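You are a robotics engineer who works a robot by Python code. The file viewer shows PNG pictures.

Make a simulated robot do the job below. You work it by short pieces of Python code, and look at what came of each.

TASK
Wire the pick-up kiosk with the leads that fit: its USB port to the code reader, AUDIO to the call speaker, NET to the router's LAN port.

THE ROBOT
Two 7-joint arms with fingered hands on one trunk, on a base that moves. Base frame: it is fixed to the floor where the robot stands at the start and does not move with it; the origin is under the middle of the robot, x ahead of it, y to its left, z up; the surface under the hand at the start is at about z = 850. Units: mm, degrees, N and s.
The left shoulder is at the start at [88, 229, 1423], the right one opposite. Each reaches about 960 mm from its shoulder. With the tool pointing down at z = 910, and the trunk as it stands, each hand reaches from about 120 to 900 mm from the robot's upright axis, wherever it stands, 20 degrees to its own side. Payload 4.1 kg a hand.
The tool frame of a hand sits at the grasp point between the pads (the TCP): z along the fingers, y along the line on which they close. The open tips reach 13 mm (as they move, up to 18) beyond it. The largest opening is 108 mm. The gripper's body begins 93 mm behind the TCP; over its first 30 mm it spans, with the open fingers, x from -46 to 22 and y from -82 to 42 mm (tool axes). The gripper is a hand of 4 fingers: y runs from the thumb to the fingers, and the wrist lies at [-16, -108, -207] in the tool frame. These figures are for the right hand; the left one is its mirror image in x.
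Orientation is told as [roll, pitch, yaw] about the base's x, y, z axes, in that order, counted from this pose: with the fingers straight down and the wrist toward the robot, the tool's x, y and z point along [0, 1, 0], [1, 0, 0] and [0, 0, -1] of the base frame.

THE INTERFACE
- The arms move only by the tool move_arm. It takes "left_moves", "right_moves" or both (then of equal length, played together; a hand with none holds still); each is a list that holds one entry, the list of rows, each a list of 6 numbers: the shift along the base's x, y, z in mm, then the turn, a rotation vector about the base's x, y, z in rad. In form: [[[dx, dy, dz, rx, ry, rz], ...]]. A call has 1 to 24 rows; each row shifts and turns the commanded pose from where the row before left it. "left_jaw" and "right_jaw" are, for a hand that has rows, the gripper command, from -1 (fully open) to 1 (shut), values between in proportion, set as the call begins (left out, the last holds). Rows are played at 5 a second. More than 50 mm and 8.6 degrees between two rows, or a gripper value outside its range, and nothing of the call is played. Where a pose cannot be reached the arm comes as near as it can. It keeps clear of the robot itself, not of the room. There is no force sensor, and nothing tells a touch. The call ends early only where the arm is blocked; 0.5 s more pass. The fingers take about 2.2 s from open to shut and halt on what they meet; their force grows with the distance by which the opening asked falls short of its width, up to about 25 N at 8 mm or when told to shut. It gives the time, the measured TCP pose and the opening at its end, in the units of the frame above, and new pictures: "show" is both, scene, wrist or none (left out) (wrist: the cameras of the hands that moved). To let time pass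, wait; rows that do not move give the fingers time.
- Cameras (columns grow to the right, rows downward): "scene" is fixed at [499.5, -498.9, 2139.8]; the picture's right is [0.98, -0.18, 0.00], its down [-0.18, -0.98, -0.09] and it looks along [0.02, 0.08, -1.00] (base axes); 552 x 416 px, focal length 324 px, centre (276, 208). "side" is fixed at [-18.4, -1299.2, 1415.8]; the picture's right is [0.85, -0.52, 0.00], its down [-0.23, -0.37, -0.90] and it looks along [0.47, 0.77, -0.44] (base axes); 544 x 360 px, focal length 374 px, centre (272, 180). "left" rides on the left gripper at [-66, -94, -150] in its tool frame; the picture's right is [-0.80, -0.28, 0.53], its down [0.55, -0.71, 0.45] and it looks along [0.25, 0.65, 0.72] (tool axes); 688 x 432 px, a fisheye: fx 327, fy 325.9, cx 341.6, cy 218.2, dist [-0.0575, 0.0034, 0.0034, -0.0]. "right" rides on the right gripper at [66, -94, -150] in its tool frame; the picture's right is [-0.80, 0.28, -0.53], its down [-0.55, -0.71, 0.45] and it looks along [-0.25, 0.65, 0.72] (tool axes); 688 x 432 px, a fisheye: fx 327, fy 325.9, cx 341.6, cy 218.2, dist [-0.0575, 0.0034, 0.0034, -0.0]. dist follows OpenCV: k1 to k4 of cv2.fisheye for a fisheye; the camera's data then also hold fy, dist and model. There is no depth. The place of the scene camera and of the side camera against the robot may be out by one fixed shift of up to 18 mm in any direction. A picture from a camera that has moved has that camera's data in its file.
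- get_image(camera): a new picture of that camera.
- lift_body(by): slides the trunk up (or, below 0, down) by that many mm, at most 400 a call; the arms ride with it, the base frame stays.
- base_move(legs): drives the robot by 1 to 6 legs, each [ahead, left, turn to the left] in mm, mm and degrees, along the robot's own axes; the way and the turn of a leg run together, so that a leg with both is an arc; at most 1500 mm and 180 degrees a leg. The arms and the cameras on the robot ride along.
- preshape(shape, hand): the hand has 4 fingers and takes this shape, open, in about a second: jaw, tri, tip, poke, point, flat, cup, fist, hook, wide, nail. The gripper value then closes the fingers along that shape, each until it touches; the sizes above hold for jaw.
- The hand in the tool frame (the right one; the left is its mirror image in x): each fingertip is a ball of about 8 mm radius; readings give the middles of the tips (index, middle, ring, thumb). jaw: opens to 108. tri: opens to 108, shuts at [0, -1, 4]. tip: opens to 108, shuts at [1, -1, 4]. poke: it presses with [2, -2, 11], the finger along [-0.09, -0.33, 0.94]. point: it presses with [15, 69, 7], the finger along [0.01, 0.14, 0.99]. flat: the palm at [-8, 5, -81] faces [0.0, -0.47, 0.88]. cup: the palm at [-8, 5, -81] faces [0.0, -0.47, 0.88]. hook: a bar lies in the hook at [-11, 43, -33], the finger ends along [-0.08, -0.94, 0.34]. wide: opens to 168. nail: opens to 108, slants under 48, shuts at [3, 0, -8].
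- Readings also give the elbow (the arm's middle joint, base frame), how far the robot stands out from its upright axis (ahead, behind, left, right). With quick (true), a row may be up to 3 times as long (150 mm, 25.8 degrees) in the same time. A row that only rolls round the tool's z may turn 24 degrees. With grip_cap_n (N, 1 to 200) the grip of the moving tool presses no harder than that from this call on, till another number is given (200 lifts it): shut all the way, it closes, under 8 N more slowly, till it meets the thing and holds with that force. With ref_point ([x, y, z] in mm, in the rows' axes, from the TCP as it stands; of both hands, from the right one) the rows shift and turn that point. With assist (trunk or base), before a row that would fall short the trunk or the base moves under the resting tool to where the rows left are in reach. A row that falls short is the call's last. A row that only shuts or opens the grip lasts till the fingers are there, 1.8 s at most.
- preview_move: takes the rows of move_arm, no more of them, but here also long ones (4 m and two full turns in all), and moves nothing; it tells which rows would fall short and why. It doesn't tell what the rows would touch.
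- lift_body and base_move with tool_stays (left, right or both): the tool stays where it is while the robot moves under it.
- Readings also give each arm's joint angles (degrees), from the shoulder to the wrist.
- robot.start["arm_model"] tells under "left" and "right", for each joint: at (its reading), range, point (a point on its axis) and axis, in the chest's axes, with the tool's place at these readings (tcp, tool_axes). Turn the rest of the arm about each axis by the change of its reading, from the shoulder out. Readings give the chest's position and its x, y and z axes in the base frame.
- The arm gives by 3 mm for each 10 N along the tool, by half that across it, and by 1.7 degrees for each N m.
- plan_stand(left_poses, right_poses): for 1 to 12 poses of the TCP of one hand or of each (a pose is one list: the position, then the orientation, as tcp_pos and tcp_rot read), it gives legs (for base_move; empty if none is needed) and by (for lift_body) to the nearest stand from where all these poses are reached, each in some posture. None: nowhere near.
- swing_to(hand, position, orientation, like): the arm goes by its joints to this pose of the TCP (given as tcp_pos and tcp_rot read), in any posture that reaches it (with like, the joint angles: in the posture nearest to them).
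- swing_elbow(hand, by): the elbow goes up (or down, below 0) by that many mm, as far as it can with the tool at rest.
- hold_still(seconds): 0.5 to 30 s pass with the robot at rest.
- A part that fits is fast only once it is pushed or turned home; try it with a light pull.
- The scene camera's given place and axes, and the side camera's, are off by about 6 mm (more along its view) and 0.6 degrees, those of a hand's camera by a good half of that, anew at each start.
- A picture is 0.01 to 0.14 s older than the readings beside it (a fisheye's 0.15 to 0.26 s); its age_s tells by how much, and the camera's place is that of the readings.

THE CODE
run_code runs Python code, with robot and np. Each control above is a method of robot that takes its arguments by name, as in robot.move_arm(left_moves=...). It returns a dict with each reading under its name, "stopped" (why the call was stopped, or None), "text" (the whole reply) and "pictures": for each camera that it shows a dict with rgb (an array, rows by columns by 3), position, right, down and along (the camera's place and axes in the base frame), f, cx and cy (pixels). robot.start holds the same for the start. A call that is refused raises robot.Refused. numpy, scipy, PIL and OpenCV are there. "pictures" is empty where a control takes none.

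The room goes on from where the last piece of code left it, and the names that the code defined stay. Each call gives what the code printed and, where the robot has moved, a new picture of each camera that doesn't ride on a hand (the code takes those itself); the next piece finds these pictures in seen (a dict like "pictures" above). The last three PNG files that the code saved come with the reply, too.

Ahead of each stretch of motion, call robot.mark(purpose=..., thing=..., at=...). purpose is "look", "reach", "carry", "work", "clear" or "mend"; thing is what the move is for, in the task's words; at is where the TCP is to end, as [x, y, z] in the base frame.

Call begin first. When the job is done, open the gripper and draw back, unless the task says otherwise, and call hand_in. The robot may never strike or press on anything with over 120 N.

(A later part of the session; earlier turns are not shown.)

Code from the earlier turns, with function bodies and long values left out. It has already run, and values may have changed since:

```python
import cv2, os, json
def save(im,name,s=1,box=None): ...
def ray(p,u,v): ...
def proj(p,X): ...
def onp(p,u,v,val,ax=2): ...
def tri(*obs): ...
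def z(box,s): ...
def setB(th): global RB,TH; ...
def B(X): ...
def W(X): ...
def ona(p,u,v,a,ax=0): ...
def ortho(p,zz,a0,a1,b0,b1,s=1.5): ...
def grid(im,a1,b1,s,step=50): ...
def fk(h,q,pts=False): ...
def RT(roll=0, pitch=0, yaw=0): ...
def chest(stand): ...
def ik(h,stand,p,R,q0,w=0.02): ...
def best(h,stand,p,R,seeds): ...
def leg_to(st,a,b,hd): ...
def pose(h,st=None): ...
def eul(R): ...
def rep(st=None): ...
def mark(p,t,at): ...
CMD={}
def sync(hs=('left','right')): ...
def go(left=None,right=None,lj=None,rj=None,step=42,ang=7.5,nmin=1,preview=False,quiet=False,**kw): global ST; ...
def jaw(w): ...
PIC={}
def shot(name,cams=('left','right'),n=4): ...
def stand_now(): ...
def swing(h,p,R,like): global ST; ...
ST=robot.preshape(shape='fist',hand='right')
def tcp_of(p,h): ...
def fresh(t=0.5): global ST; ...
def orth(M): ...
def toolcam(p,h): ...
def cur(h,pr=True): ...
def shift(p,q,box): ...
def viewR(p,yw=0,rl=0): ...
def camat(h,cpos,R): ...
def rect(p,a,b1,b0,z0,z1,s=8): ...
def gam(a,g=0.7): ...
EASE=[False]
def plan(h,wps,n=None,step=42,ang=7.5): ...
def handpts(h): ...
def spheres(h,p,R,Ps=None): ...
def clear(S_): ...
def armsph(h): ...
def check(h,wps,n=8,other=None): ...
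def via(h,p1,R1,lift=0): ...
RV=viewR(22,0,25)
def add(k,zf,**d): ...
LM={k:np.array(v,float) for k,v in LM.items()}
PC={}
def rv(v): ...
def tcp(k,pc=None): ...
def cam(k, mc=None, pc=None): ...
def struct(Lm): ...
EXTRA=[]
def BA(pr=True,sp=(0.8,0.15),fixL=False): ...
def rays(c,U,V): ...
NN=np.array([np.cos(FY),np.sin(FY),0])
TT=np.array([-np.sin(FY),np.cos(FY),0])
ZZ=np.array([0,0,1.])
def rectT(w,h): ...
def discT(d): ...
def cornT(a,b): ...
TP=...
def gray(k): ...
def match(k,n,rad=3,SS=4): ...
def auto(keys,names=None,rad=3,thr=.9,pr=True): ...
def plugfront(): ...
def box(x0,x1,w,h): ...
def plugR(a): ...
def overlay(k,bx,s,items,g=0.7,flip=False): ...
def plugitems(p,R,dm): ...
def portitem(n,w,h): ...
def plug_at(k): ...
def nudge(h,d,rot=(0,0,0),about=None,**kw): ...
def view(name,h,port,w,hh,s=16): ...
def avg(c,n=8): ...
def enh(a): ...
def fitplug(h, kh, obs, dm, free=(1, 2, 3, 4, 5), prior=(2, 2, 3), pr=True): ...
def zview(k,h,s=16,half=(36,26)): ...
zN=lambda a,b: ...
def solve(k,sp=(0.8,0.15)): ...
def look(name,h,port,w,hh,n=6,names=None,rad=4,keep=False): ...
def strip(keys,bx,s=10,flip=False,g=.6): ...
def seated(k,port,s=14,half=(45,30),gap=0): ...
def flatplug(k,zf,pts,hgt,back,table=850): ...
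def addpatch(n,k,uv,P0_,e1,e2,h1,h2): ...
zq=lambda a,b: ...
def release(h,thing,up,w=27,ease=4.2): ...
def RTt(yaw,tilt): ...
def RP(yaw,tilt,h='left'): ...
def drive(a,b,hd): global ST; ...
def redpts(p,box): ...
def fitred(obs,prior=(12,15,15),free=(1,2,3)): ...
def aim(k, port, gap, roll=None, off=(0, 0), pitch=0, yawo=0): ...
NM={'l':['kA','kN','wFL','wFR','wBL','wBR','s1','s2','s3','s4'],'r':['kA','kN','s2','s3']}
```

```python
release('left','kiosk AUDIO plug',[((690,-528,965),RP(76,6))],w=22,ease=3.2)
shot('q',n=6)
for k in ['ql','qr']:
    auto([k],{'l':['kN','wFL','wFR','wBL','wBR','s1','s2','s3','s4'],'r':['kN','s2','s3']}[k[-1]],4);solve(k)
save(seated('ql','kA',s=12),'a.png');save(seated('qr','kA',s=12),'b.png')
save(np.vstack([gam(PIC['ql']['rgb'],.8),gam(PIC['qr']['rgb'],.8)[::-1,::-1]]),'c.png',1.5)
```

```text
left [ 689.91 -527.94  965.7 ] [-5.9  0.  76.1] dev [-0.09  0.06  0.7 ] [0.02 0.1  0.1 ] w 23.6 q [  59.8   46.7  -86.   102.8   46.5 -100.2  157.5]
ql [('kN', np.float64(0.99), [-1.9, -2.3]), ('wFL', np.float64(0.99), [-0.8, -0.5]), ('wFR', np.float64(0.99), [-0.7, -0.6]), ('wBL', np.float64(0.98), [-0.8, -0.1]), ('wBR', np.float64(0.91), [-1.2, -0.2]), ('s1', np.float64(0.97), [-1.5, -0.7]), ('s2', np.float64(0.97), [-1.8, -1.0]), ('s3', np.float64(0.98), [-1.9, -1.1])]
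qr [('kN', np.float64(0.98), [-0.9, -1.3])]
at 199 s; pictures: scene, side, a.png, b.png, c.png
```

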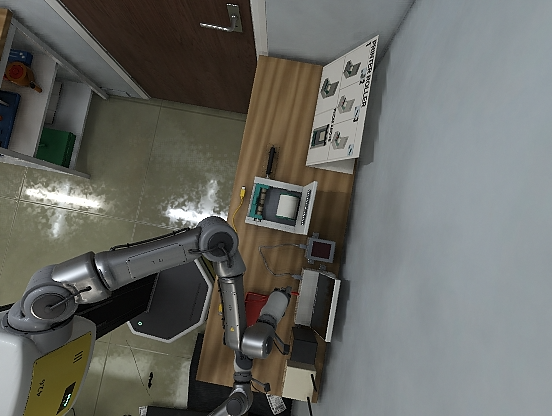

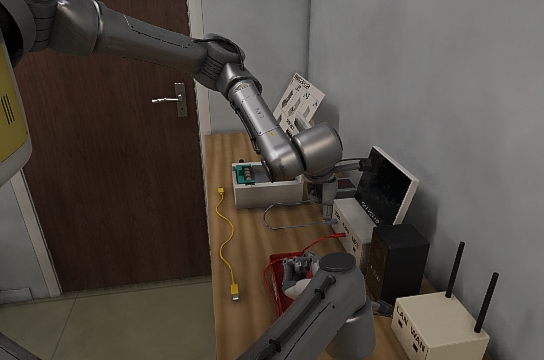

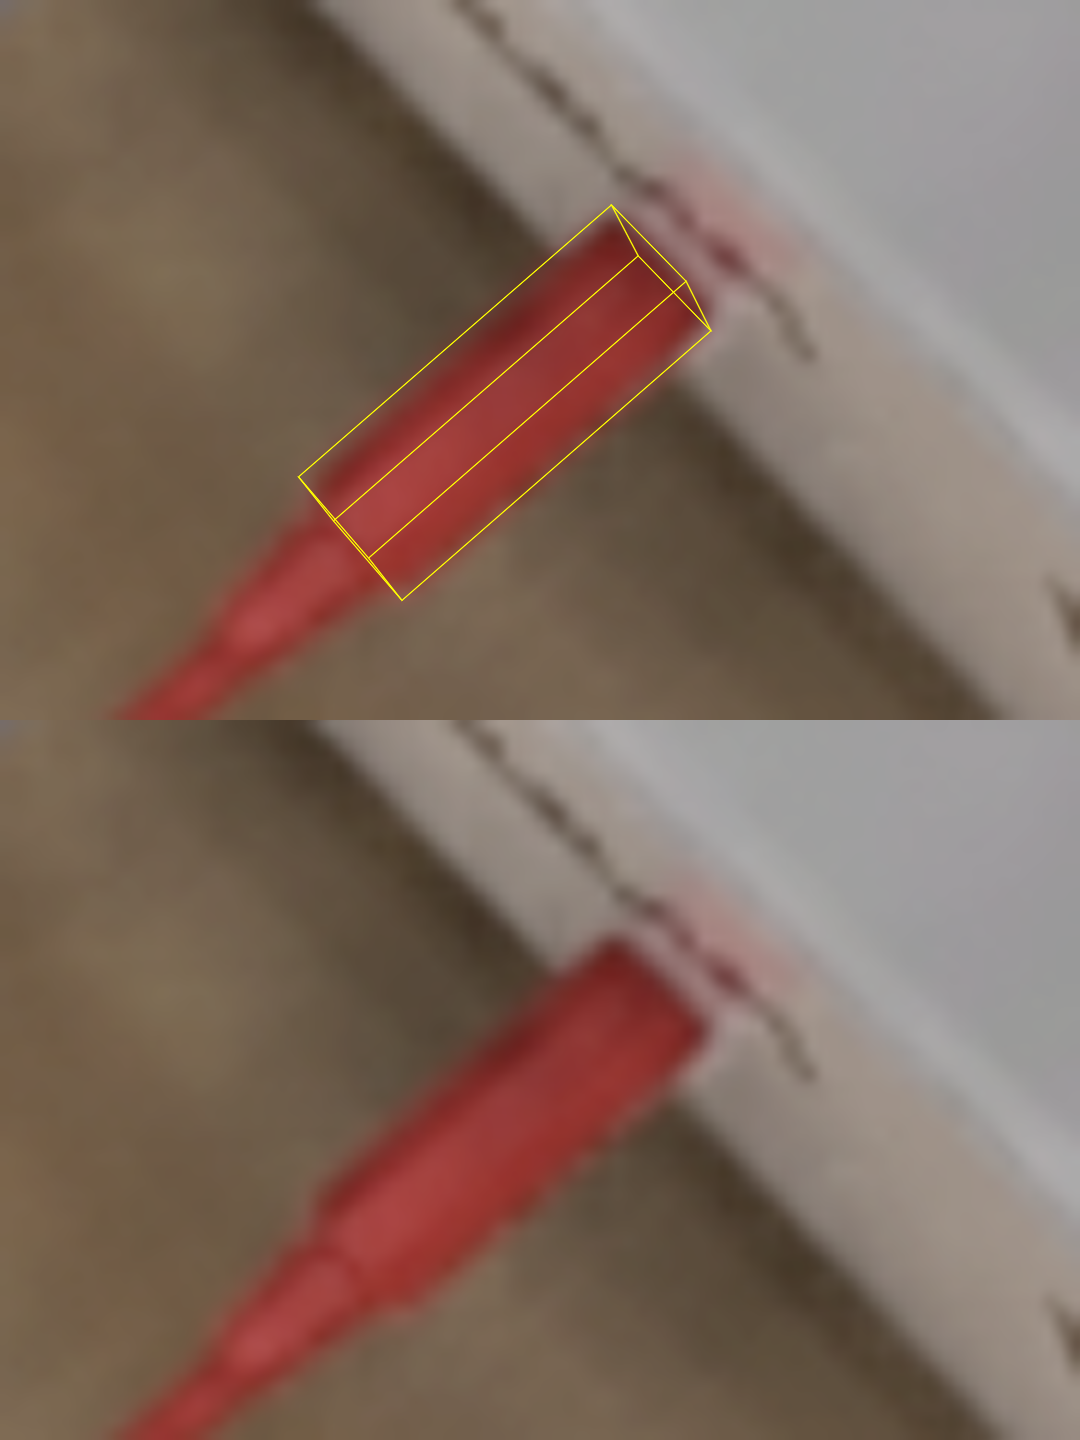

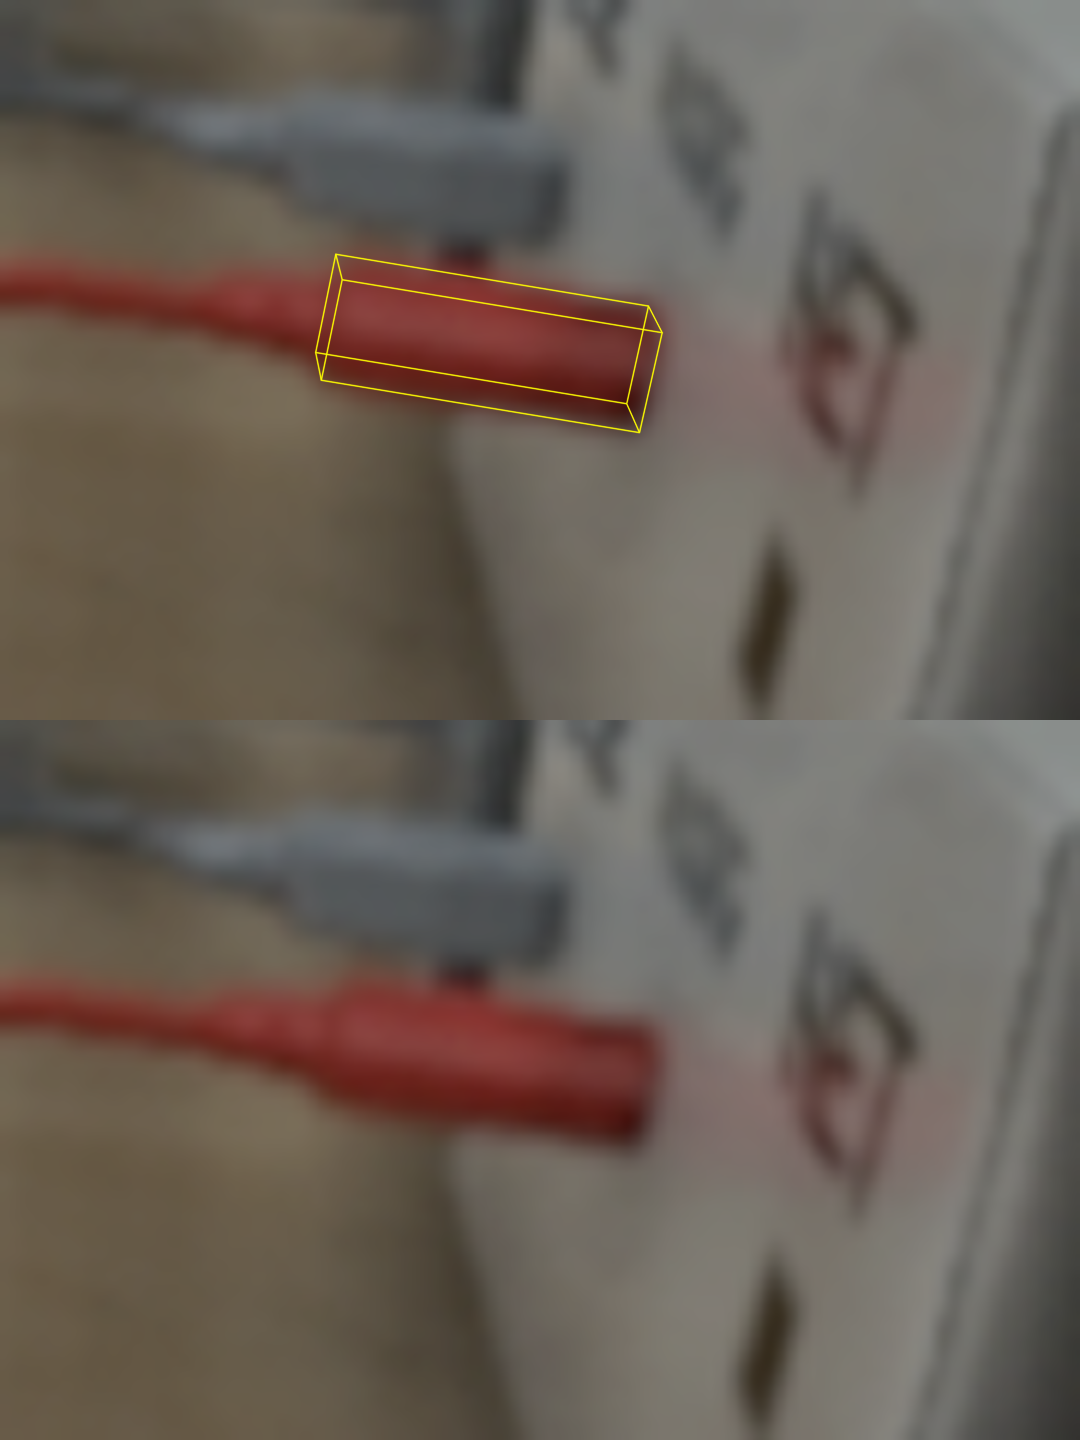

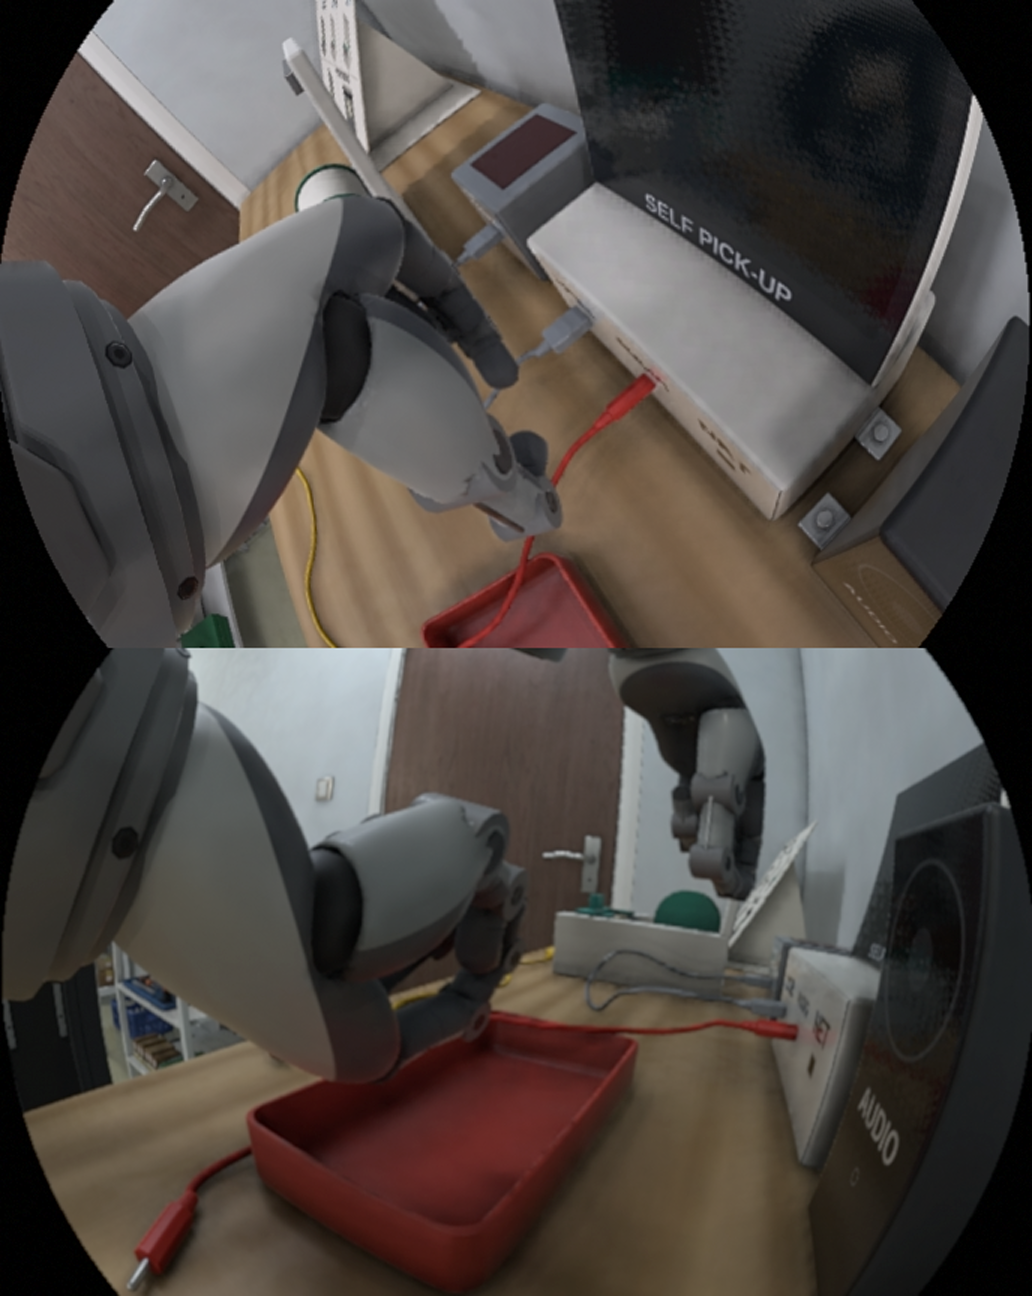

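```python
def fz(k,cx,cy,hw,hh,s,g=.6):
    # upright zoom about pixel (cx,cy); returns image and zoomed->pixel function
    bx=(max(0,cx-hw),max(0,cy-hh),min(688,cx+hw),min(432,cy+hh));fl=cam(k)['down'][2]>0;zz=z(bx[:2],s);Wd,Hh=(bx[2]-bx[0])*s,(bx[3]-bx[1])*s
    return overlay(k,bx,s,[],g=g,flip=fl),((lambda a,b:zz(Wd-1-a,Hh-1-b)) if fl else zz)
im,f1=fz('qr',575,40,50,40,12);save(im,'a.png')
im,f2=fz('qr',110,95,40,50,12,.5);save(im,'b.png')
for k in PIC:
    if k[-1] in 'lr' and k[:-1] not in ('0',):
        try:
            c=cam(k);X=np.array([746,-686,889.]);d=X-c['position'];u=proj(c,X)
            if d[0]>20 and 0<u[0]<688 and 0<u[1]<432 and d@c['along']>0: print(k,c['position'].round(),u.round(),round(np.linalg.norm(d)),k in PC)
        except Exception as e: pass
```

```text
Al [ 533. -194. 1281.] [652.  77.] 664 True
Ar [ 469. -735. 1211.] [337. 237.] 427 True
Br [ 506. -622. 1141.] [414. 407.] 354 False
Gl [ 535. -102. 1553.] [684. 170.] 909 False
H0l [ 535. -102. 1553.] [684. 170.] 909 False
Hl [ 535. -102. 1551.] [685. 169.] 908 False
Il [ 536. -101. 1550.] [685. 169.] 907 True
Jl [ 536. -101. 1551.] [685. 169.] 908 True
Kl [ 536. -100. 1552.] [684. 170.] 909 True
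Ll [ 611. -591. 1417.] [624. 351.] 553 True
Lr [ 535. -735. 1110.] [389. 286.] 309 True
Mr [ 535. -735. 1109.] [390. 287.] 309 False
Nr [ 535. -734. 1109.] [389. 287.] 309 False
2l [ 623. -650. 1430.] [520. 297.] 556 True
2r [  407. -1044.  1420.] [131. 121.] 725 True
Wl [ 394. -449. 1042.] [303.  54.] 451 False
Xl [ 391. -447. 1000.] [274.  40.] 442 False
Yl [ 391. -449. 1029.] [286.  54.] 449 False
il [ 507. -298. 1561.] [610. 185.] 812 False
ir [  599. -1156.   995.] [181. 190.] 503 False
jl [ 508. -298. 1561.] [610. 185.] 812 False
jr [  599. -1156.   995.] [181. 190.] 503 False
kl [ 711. -616. 1044.] [656. 421.] 174 True
kr [ 680. -814.  966.] [115.  75.] 163 True
mr [ 681. -814.  965.] [116.  76.] 163 True
nr [ 681. -814.  965.] [116.  75.] 163 True
or [ 681. -814.  966.] [115.  75.] 163 True
pr [ 680. -816.  966.] [115.  76.] 165 True
ql [ 714. -631. 1122.] [576. 411.] 241 True
qr [ 680. -814.  966.] [115.  75.] 164 True
at 199 s; pictures: a.png, b.png
```

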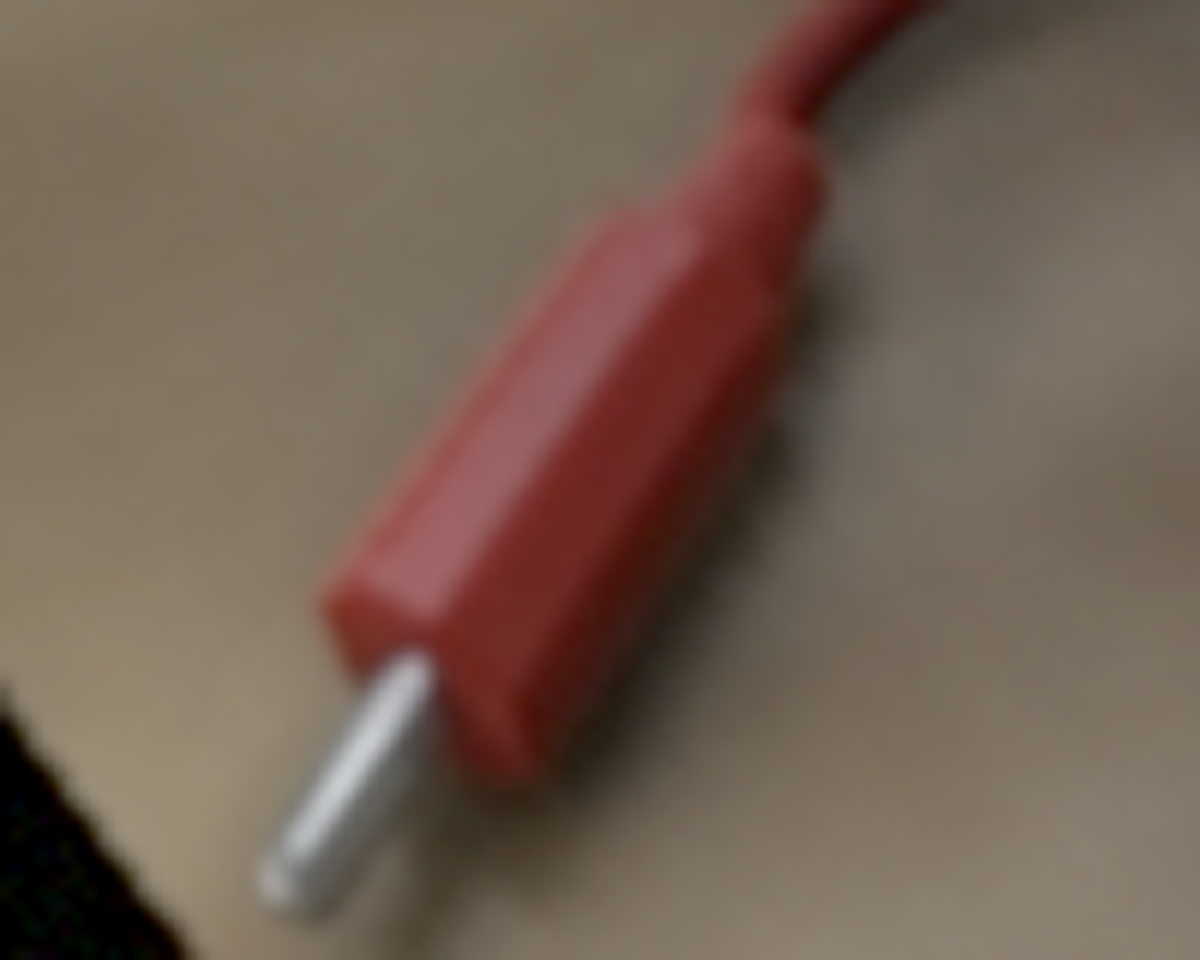

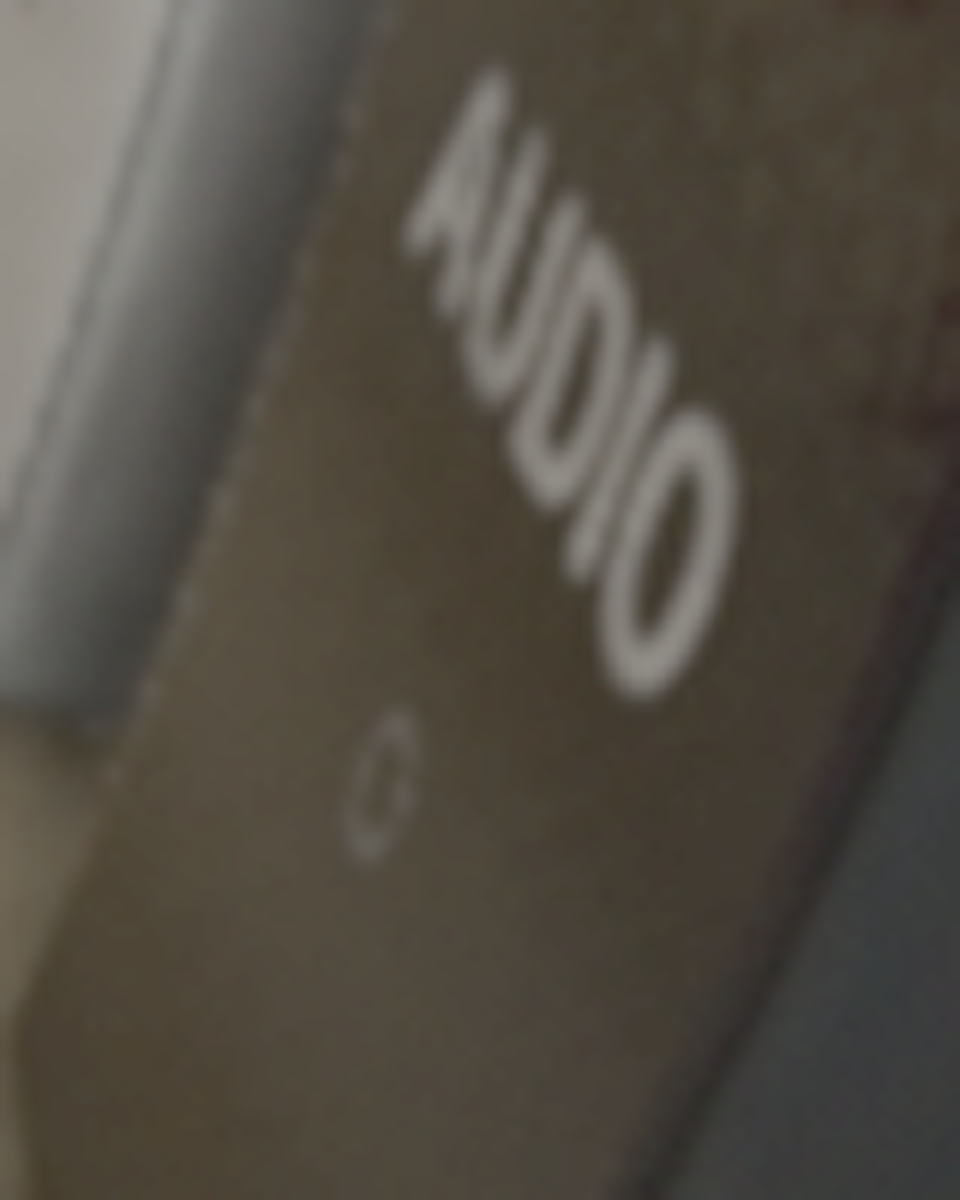

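```python
c=cam('qr');S_=onp(c,*f1(425,682),854.7);Rr=onp(c,*f1(712,280),854.7);T_=onp(c,*f1(285,895),854.7);d=S_-Rr
print(S_,Rr,T_,np.linalg.norm(d),np.degrees(np.arctan2(d[1],d[0])))
Pf=np.array([745.3,-686,889.])
def rect(k,X,h1,h2,s=12,g=.5,e1=None,e2=None):
    e1=-TT if e1 is None else e1;e2=-ZZ if e2 is None else e2
    ss,tt=np.meshgrid(np.arange(-h1*s,h1*s+1)/s,np.arange(-h2*s,h2*s+1)/s)
    p_=proj(cam(k),X+ss.reshape(-1,1)*e1+tt.reshape(-1,1)*e2).astype(np.float32)
    im=cv2.remap(PIC[k]['rgb'],p_[:,0].reshape(ss.shape),p_[:,1].reshape(ss.shape),cv2.INTER_CUBIC).astype(float)
    lo,hi=np.percentile(im,[.5,99.5]);return (np.clip((im-lo)/(hi-lo),0,1)**g*255).astype(np.uint8)
save(np.vstack([np.hstack([rect(k,Pf+[0,0,10],32,22,8,.7) for k in ks]) for ks in [['kr','mr','qr'],['Lr','Mr','Br']]]),'a.png')
```

```text
[ 560.48 -791.43  854.7 ] [ 547.48 -766.07  854.7 ] [ 566.72 -803.17  854.7 ] 28.495690339029707 -62.855447637563735
at 199 s; pictures: a.png
```

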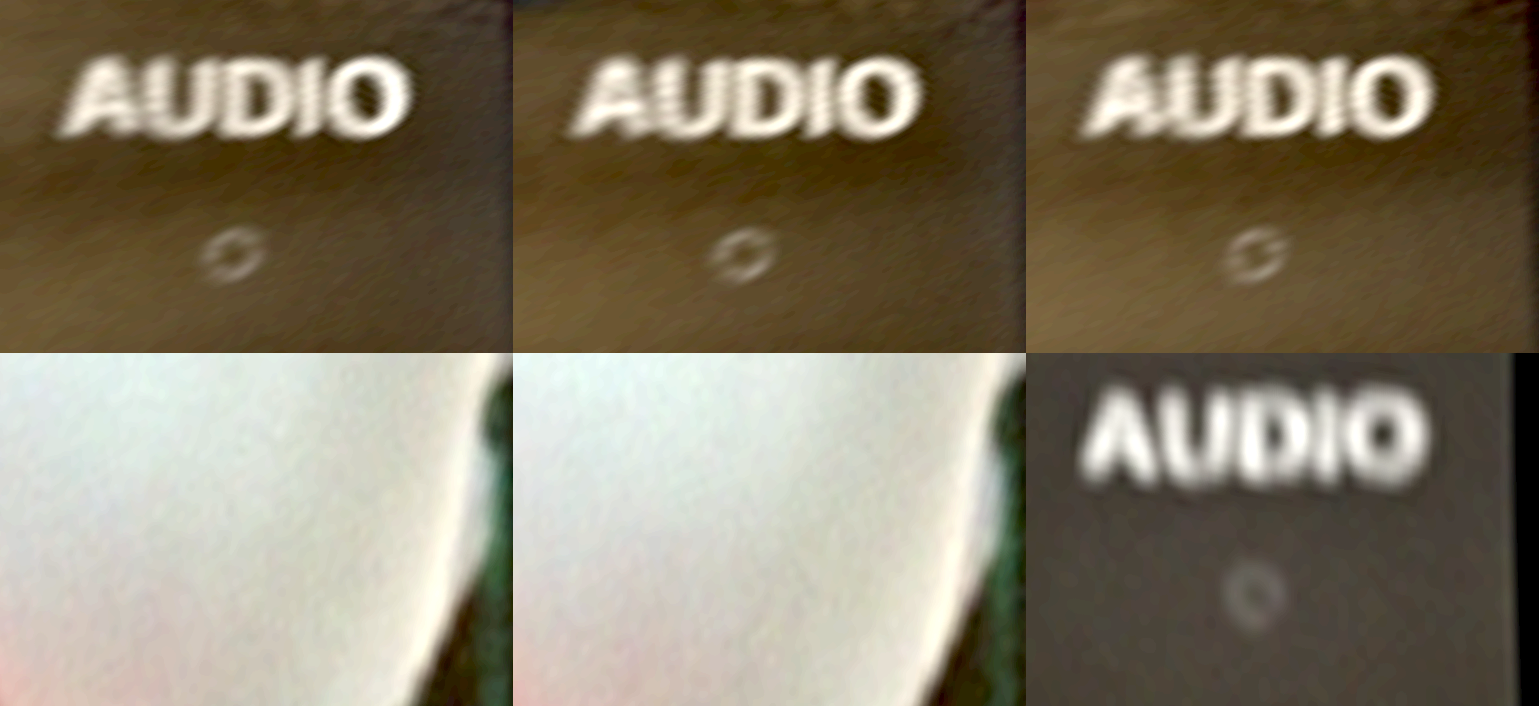

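```python
c=cam('kr')
Xj=Pf+[0,0,10]-TT*(234/8-32)-ZZ*(255/8-22);XL=Pf+[0,0,10]-TT*(234/8-32)-ZZ*(97/8-22)
addpatch('sL','kr',proj(c,XL),Pf,TT,ZZ,25,8)
LM['sp']=Xj.copy();TP['sp']=(TT,ZZ,lambda s,t:((s*s+t*t<3.3**2)&(s*s+t*t>2.0**2))*1.,6,6)
for k in ['Br','Ar']:
    auto([k],['LAN','WAN','kN','kA','kU'],4);solve(k)
auto(['kr','mr','qr','Br','Ar'],['sp','sL'],4,thr=.8)
auto(['mr'],['kA','kN'],3);auto(['ml'],NM['l'],3)
dL=XL-Xj;print(Xj,dL)
EXTRA[:]=[lambda m,pc,Lm:(Lm['sL']-Lm['sp']-dL)/[.15,.3,.2]]
BA()
g=S_-d/np.linalg.norm(d)*22;print(g)
RG=RP(27,8);hov=g+[0,0,40];hov[2]=894
rw=[((597,-830,1005),RV),((585,-1000,1010),RV)]
S2=check('right',rw,4)
check('left',[((625,-655,965),RP(52,7)),(hov,RG),(hov-[0,0,45],RG)],7,other=S2);
```

```text
Br []
Ar [('kN', np.float64(1.0), [0.0, -0.0]), ('kA', np.float64(1.0), [0.0, 0.0]), ('kU', np.float64(0.99), [0.0, -0.0])]
kr [('sp', np.float64(0.95), [-0.0, 0.3]), ('sL', np.float64(0.96), [0.0, -0.0])]
mr [('sp', np.float64(0.95), [0.1, 0.5]), ('sL', np.float64(0.96), [0.2, 0.2])]
qr [('sp', np.float64(0.94), [0.2, 0.7]), ('sL', np.float64(0.96), [0.2, 0.5])]
Br [('sp', np.float64(0.95), [1.1, -0.7])]
Ar [('sp', np.float64(0.86), [0.8, -0.4]), ('sL', np.float64(0.93), [-0.1, -0.7])]
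mr [('kA', np.float64(0.97), [-0.0, -0.1]), ('kN', np.float64(0.98), [0.0, 0.1])]
ml [('wFL', np.float64(0.99), [-0.1, -0.2]), ('wFR', np.float64(0.99), [0.3, 0.2]), ('wBL', np.float64(0.97), [0.0, -0.1]), ('s1', np.float64(0.98), [-0.0, 0.0]), ('s2', np.float64(0.98), [-0.1, -0.1]), ('s3', np.float64(0.98), [0.0, 0.1])]
[ 745.34 -683.25  889.12] [ 0.    0.   19.75]
cost 75.9 n 157 rms 0.17
{'left': array([ 2.19, -0.39,  0.27,  0.16,  0.08,  0.04]), 'right': array([ 3.18,  4.09,  0.71,  0.01, -0.16,  0.27])}
sd mount [0.49 0.75 0.73 0.08 0.07 0.08 0.61 0.74 0.56 0.08 0.1  0.1 ]
LAN [ 743.48 -796.43  890.23]
WAN [ 742.82 -848.23  890.24]
kA [ 748.23 -512.57  889.07]
kN [ 747.37 -574.6   889.26]
kU [ 749.07 -450.55  888.97]
rU [ 750.7  -332.71  888.97]
s1 [ 807.27 -474.39  946.61]
s2 [ 806.46 -492.58  944.58]
s3 [ 806.91 -516.36  947.39]
s4 [ 805.76 -548.43  945.36]
sL [ 745.71 -682.72  909.18]
sp [ 745.69 -682.77  889.54]
wBL [ 835.36 -305.52  934.26]
wBR [ 834.73 -361.84  934.26]
wFL [ 767.43 -304.63  934.26]
wFR [ 766.74 -360.91  934.24]
worst [(('2l', 'kU'), [0.9, -0.3]), (('ml', 'wFR'), [-0.3, -0.2]), (('Ar', 'sp'), [-0.7, -0.1]), (('2l', 'kA'), [-0.3, 0.2]), (('kl', 'wFR'), [-0.3, 0.0]), (('kl', 'wFL'), [0.3, -0.0])]
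pose corr rms [0.47 0.52 0.52 0.05 0.06 0.06]
[ 550.44 -771.85  854.7 ]
[ 603. -731.  992.] [ 32.  25. -41.  82. 114. -61. 124.] err 0.0 mrg 48 [(68, 'table', 7), (69, 'tray', 6)] arms 130
[ 598. -820. 1004.] [ 28.  31. -34.  84. 116. -70. 122.] err 0.0 mrg 45 [(81, 'table', 7), (129, 'tray', 5)] arms 184
[ 592. -910. 1008.] [ 26.  37. -27.  81. 120. -78. 118.] err 0.0 mrg 37 [(107, 'table', 6), (172, 'router', 5)] arms 259
[  585. -1000.  1010.] [ 26.  42. -24.  73. 125. -87. 112.] err 0.0 mrg 28 [(155, 'table', 5), (208, 'wall', 16)] arms 341
[ 668. -574.  965.] [  60.   44.  -88.  106.   43. -101.  156.] err 0.1 mrg 14 [(79, 'kiosk', 0), (92, 'spk', 3)] arms 306
[ 646. -618.  965.] [  60.   41.  -89.  110.   39. -102.  154.] err 0.1 mrg 13 [(92, 'spk', 5), (93, 'tray', 0)] arms 279
[ 623. -659.  965.] [  60.   38.  -91.  113.   35. -102.  152.] err 0.1 mrg 13 [(93, 'tray', 0), (96, 'spk', 5)] arms 240
[ 594. -706.  954.] [  58.   33.  -93.  114.   30. -103.  149.] err 0.1 mrg 12 [(82, 'tray', 0), (103, 'table', 0)] arms 197
[ 565. -750.  929.] [  53.   27.  -92.  111.   22. -103.  143.] err 0.1 mrg 12 [(57, 'tray', 0), (78, 'table', 0)] arms 162
[ 551. -772.  897.] [ 43.  24. -87. 106.   9. -99. 129.] err 0.0 mrg 16 [(39, 'tray', 0), (46, 'table', 0)] arms 150
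[ 550. -772.  849.] [ 29.  18. -75.  96.  -5. -93. 115.] err 0.0 mrg 22 [(-2, 'table', 0), (4, 'tray', 9)] arms 141
at 199 s; pictures: none, as the robot has not moved
```

```python
mark('reach','audio lead, free plug',hov-[0,0,45])
EASE[0]=True
go(left=[((628,-650,965),RP(52,7)),(hov+[8,12,35],RP(30,8)),(hov,RG)],right=rw,lj=jaw(22))
shot('r',n=6)
save(np.vstack([gam(PIC['rl']['rgb'],.8),gam(PIC['rr']['rgb'],.8)[::-1,::-1]]),'c.png',1.5)
u=proj(cam('rl'),S_-d/2).round().astype(int)
im,f1=fz('rl',u[0],u[1],45,35,13);save(im,'a.png')
```

```text
left [ 550.85 -771.72  895.1 ] [-8.   0.3 27. ] dev [0.41 0.13 1.1 ] [-0.14  0.27 -0.  ] w 23.6 q [  60.3   25.4 -105.5  109.8   22.   -93.2  148.9]
right [ 584.29 -999.04 1011.1 ] [-129.2   57.3  135.9] dev [-0.71  0.96  1.1 ] [ 0.08 -0.25 -0.03] w 0.0 q [ 27.8  47.1 -32.4  75.2 132.2 -82.2 109.1]
at 203 s; pictures: scene, side, c.png, a.png
```

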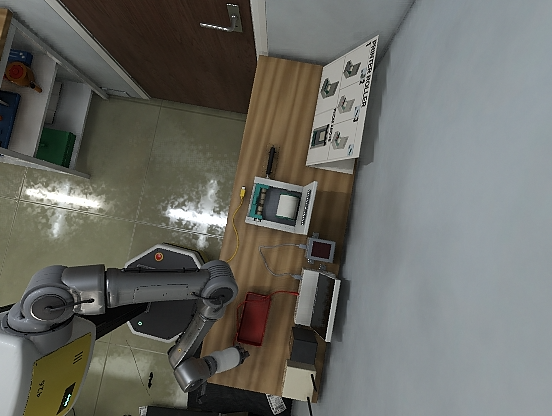

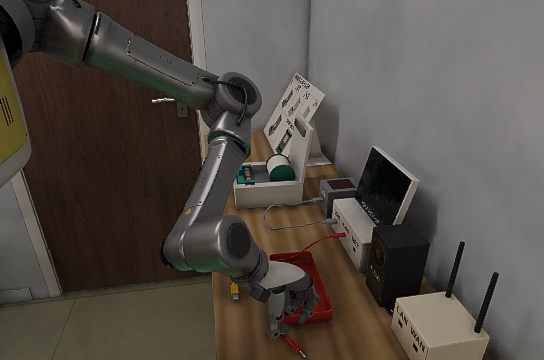

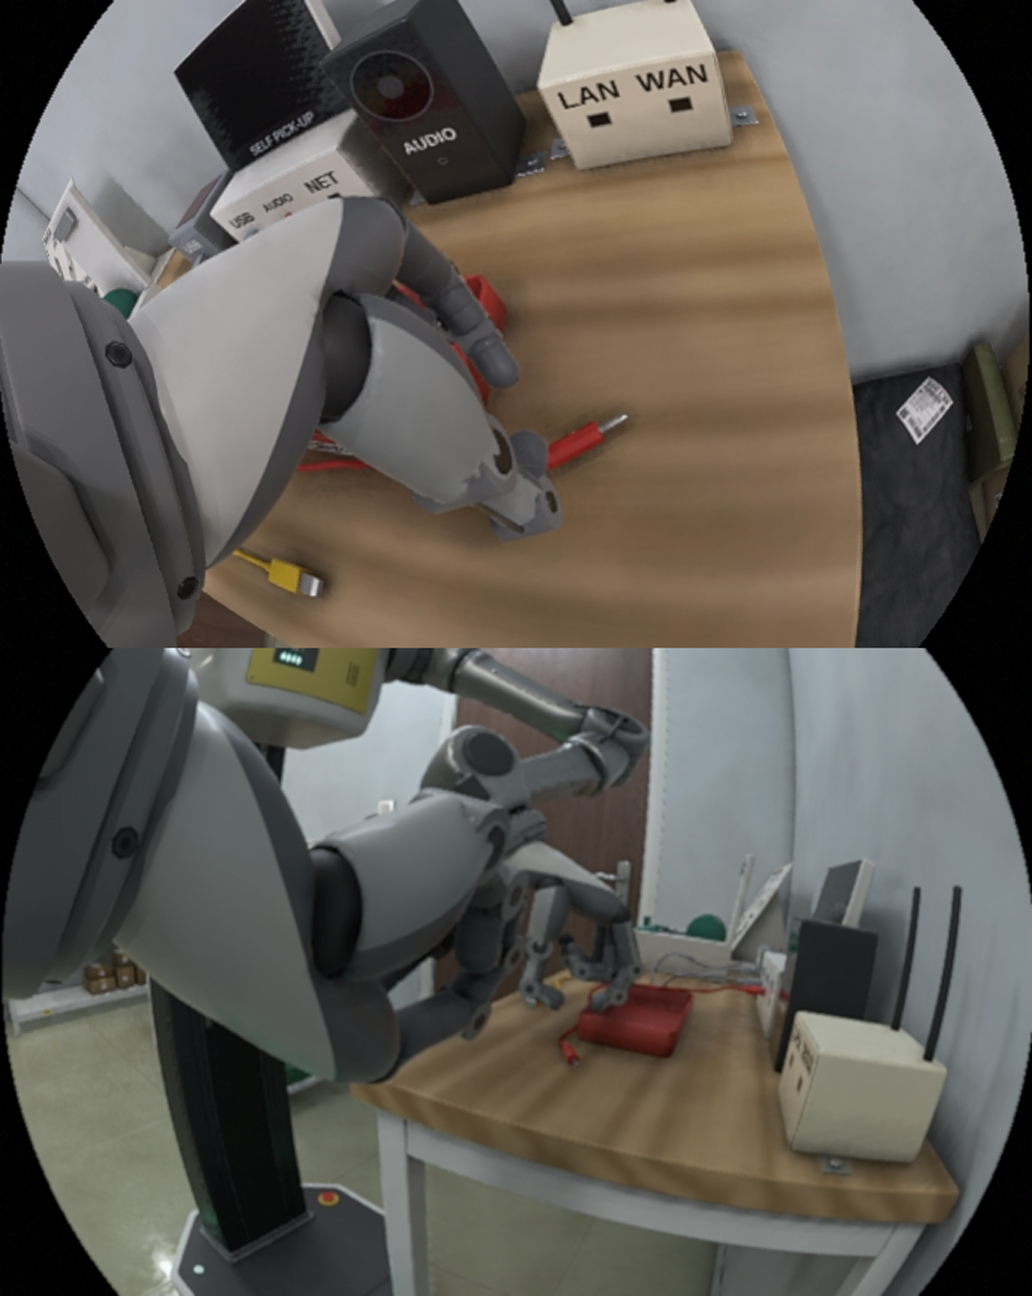

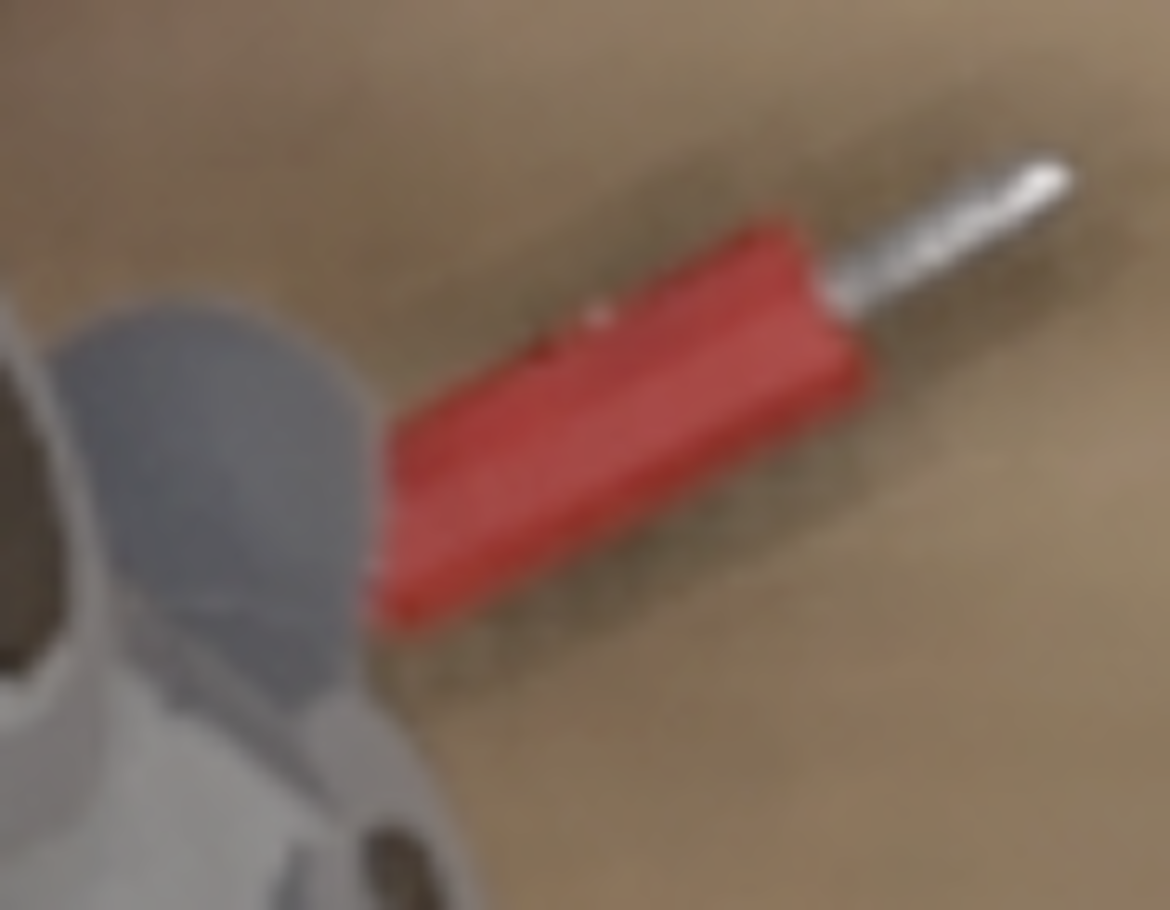

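```python
auto(['rl'],['LAN','WAN','sp','sL','s1','s2','s3','s4'],4,thr=.85);auto(['rr'],['LAN','WAN'],4,thr=.85)
BA()
c=cam('rl');S_=onp(c,*f1(828,298),854.8);Rr=onp(c,*f1(395,525),854.8);T_=onp(c,*f1(1070,170),854.8);d=T_-Rr
print(S_,Rr,T_,np.linalg.norm(T_-S_),np.degrees(np.arctan2(d[1],d[0])))
print(handpts('left'))
u=proj(cam('rr'),CMD['left'][0]).round().astype(int)
t,R=tcp('rl');H=handpts('left');bx=(u[0]-70,u[1]-50,u[0]+50,u[1]+60)
im=overlay('rr',bx,9,[],g=.6);
for i,hp in enumerate(H):
    X=t+R@hp[:3];q=(proj(cam('rr'),X)-bx[:2]+.5)*9;r_=hp[3]/np.linalg.norm(X-cam('rr')['position'])*327*9
    cv2.circle(im,tuple(q.astype(int)),int(r_),(0,255,255),1)
save(np.ascontiguousarray(im[::-1,::-1]),'a.png')
```

```text
rl [('LAN', np.float64(0.99), [-1.0, -1.1]), ('WAN', np.float64(0.99), [-1.1, -1.2]), ('sp', np.float64(0.96), [-1.1, -1.2]), ('sL', np.float64(0.95), [-1.3, -1.1]), ('s1', np.float64(0.9), [-0.4, -1.0]), ('s2', np.float64(0.97), [-0.3, -0.9]), ('s3', np.float64(0.97), [-0.4, -1.0])]
rr [('LAN', np.float64(0.97), [-0.5, -1.2]), ('WAN', np.float64(0.96), [-0.6, -1.4])]
cost 79.1 n 166 rms 0.17
{'left': array([ 2.09, -0.32,  0.64,  0.17,  0.08, -0.  ]), 'right': array([ 3.27,  4.25,  0.99, -0.01, -0.18,  0.26])}
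sd mount [0.47 0.67 0.66 0.07 0.06 0.08 0.6  0.66 0.52 0.07 0.09 0.1 ]
LAN [ 743.98 -796.2   889.68]
WAN [ 743.4  -848.03  889.68]
kA [ 748.27 -512.47  888.96]
kN [ 747.44 -574.45  889.16]
kU [ 749.09 -450.49  888.83]
rU [ 750.67 -332.75  888.85]
s1 [ 807.26 -474.27  946.42]
s2 [ 806.47 -492.44  944.4 ]
s3 [ 806.91 -516.21  947.22]
s4 [ 805.78 -548.28  945.31]
sL [ 745.85 -682.33  909.05]
sp [ 745.83 -682.41  889.41]
wBL [ 835.26 -305.48  934.05]
wBR [ 834.66 -361.76  934.05]
wFL [ 767.37 -304.63  934.06]
wFR [ 766.71 -360.87  934.03]
worst [(('2l', 'kU'), [0.9, -0.3]), (('Ar', 'sp'), [-0.7, -0.2]), (('ml', 'wFR'), [-0.3, -0.2]), (('2l', 'kA'), [-0.3, 0.2]), (('kl', 'wFR'), [-0.3, 0.0]), (('kl', 'wFL'), [0.3, -0.0])]
pose corr rms [0.49 0.49 0.56 0.05 0.06 0.06]
[ 561.78 -791.94  854.8 ] [ 549.84 -769.53  854.8 ] [ 568.15 -804.4   854.8 ] 13.98852284562111 -62.297440260316044
[[  -0.   14.   -8.    9.]
 [  -0.  -14.   -9.    9.]
 [  -3.  -36.  -22.   11.]
 [  -5.  -42.  -52.   15.]
 [  -5.  -35.  -85.   20.]
 [  -6.   32.  -25.   10.]
 [  -8.   35.  -55.   10.]
 [ -10.   33.  -88.   12.]
 [  10.   35.  -35.   10.]
 [  28.   35.  -40.   10.]
 [  10.    0.  -35.   10.]
 [  28.    0.  -40.   10.]
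 [  32.   32.  -88.   12.]
 [  14.    0. -110.   36.]
 [  16.  -45. -135.   36.]
 [  16.  -70. -160.   38.]
 [ -66.  -94. -150.   24.]
 [ -30.  -90. -160.   12.]
 [  16. -108. -207.   70.]]
at 203 s; pictures: a.png
```

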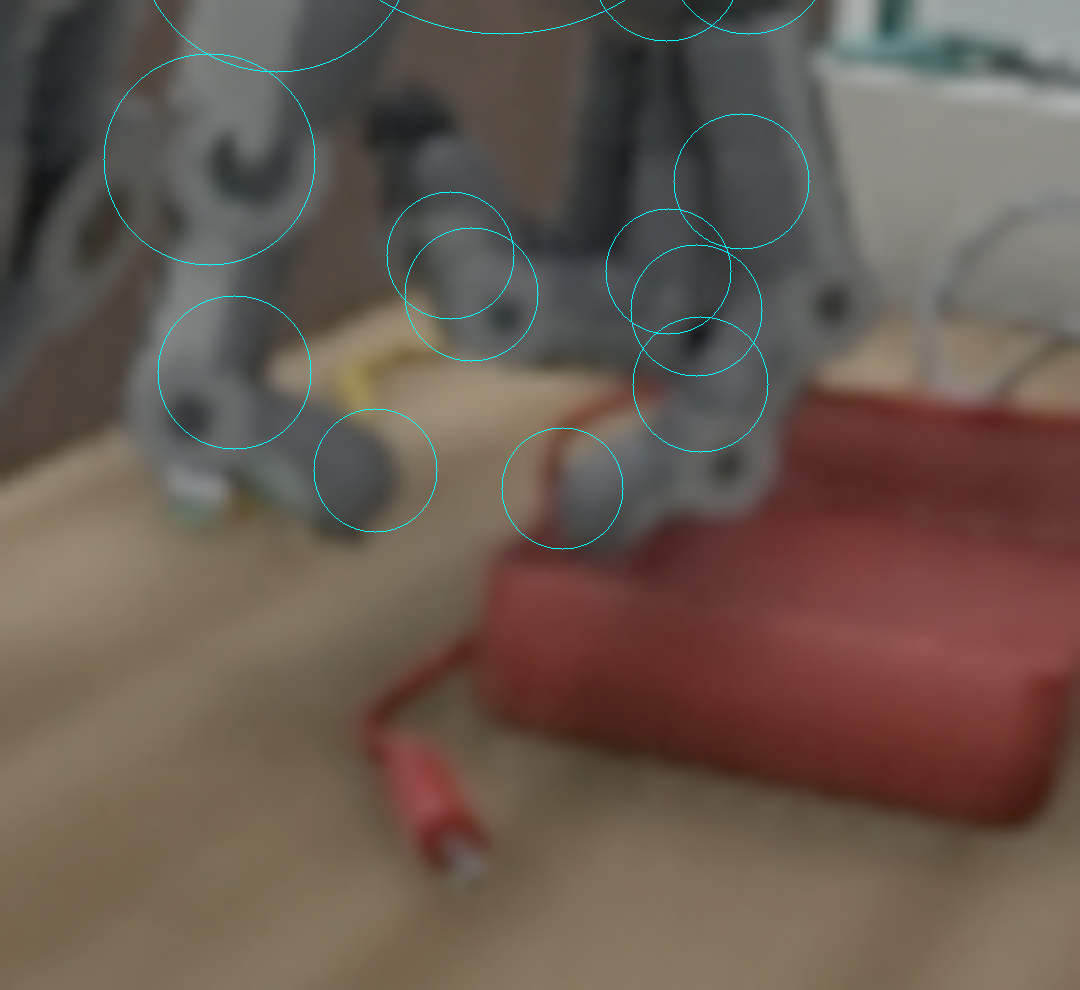

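```python
t,R=tcp('rl');zz=z(bx[:2],9);Wd,Hh=(bx[2]-bx[0])*9,(bx[3]-bx[1])*9;ff=lambda a,b:zz(Wd-1-a,Hh-1-b)
def ontool(uv,x):
    o,dd=ray(cam('rr'),*ff(*uv));o=R.T@(o-t);dd=R.T@dd;return o+dd*(x-o[0])/dd[0]
for uv,x in [((600,560),-6),((730,520),-6),((345,540),-3),((560,368),10),((650,370),10),((830,350),-8)]:
    q=ontool(uv,x);print(uv,q,t+R@q)
print([k for k in ST if 'tip' in k]);print([(R.T@(B(f)-t)).round(1) for f in ST['left_fingertips']] if 'left_fingertips' in ST else '')
# tray rim from two views
c1=cam('qr');g1=lambda a,b:(687-(a+.5)/1.5+.5,431-(b-648+.5)/1.5+.5)
print('near-right rim corner',tri((c1,*g1(455,1228)),(cam('rr'),*ff(1045,672))))
print('front-right rim corner',tri((c1,*g1(251,1110)),(cam('rr'),*ff(495,560))))
for uv in [(300,1135),(380,1190),(430,1220)]: print(onp(c1,*g1(*uv),871))
print(onp(c1,*g1(275,1185),850),onp(c1,*g1(350,1235),850),onp(c1,*g1(430,1285),850))
```

```text
(600, 560) [-6.   19.29  1.56] [ 572.44 -768.09  893.74]
(730, 520) [-6.   38.48 -5.36] [ 589.11 -758.48  900.52]
(345, 540) [ -3.   -17.98   1.13] [ 537.88 -782.34  893.88]
(560, 368) [ 10.    14.56 -24.88] [ 559.42 -752.78  917.68]
(650, 370) [ 10.    28.54 -25.49] [ 571.83 -746.34  918.24]
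(830, 350) [ -8.    50.87 -31.42] [ 599.47 -751.3   926.55]
['left_fingertips', 'right_fingertips']
[array([1076.2, -136.9,  759.1]), array([1056.9, -128.4,  805.6]), array([1052.6, -111.5,  815.1]), array([1037.1, -140.2,  765.5])]
near-right rim corner (array([ 636.97, -731.59,  878.65]), [1.0, 1.0])
front-right rim corner (array([ 545.38, -723.85,  878.39]), [0.3, 0.3])
[ 561.86 -714.47  871.  ]
[ 604.3  -721.26  871.  ]
[ 624.31 -724.49  871.  ]
[ 554.94 -725.88  850.  ] [ 594.77 -727.97  850.  ] [ 628.21 -731.99  850.  ]
at 203 s; pictures: none, as the robot has not moved
```

```python
print(ST['left_fingertips'])
dd=d/np.linalg.norm(d);g=S_-dd*22.5;off=tcp('rl')[0]-CMD['left'][0];print(g,off)
RG=RP(27.7,6.5);RG=rv(-RG[:,0]*2.5)@RG;print(RG[:,1])
gp=np.array([g[0]-off[0]-.5,g[1]-off[1]-.25,848.7])
mark('reach','audio lead, free plug',gp)
go(left=[(gp,RG)],step=12)
shot('s',n=3)
u=proj(cam('sr'),gp).round().astype(int);im,_=fz('sr',u[0]-10,u[1]+10,60,45,9);save(im,'b.png')
save(gam(PIC['sl']['rgb'],.7),'a.png',8,(290,200,430,330))
```

```text
[[-1.6, 20.4, -7.9], [9.7, -4.0, -51.2], [27.1, -7.6, -60.1], [-0.3, -19.3, -8.7]]
[ 551.32 -772.02  854.8 ] [2.03 0.48 0.51]
[0.88 0.47 0.04]
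left [ 549.52 -773.6   851.9 ] [-6.2 -2.6 28. ] dev [ 0.73 -0.85  3.2 ] [0.32 0.04 0.03] w 23.6 q [  57.6   20.9 -108.2  101.8   20.2  -93.1  149.6]
at 204 s; pictures: scene, side, b.png, a.png
```

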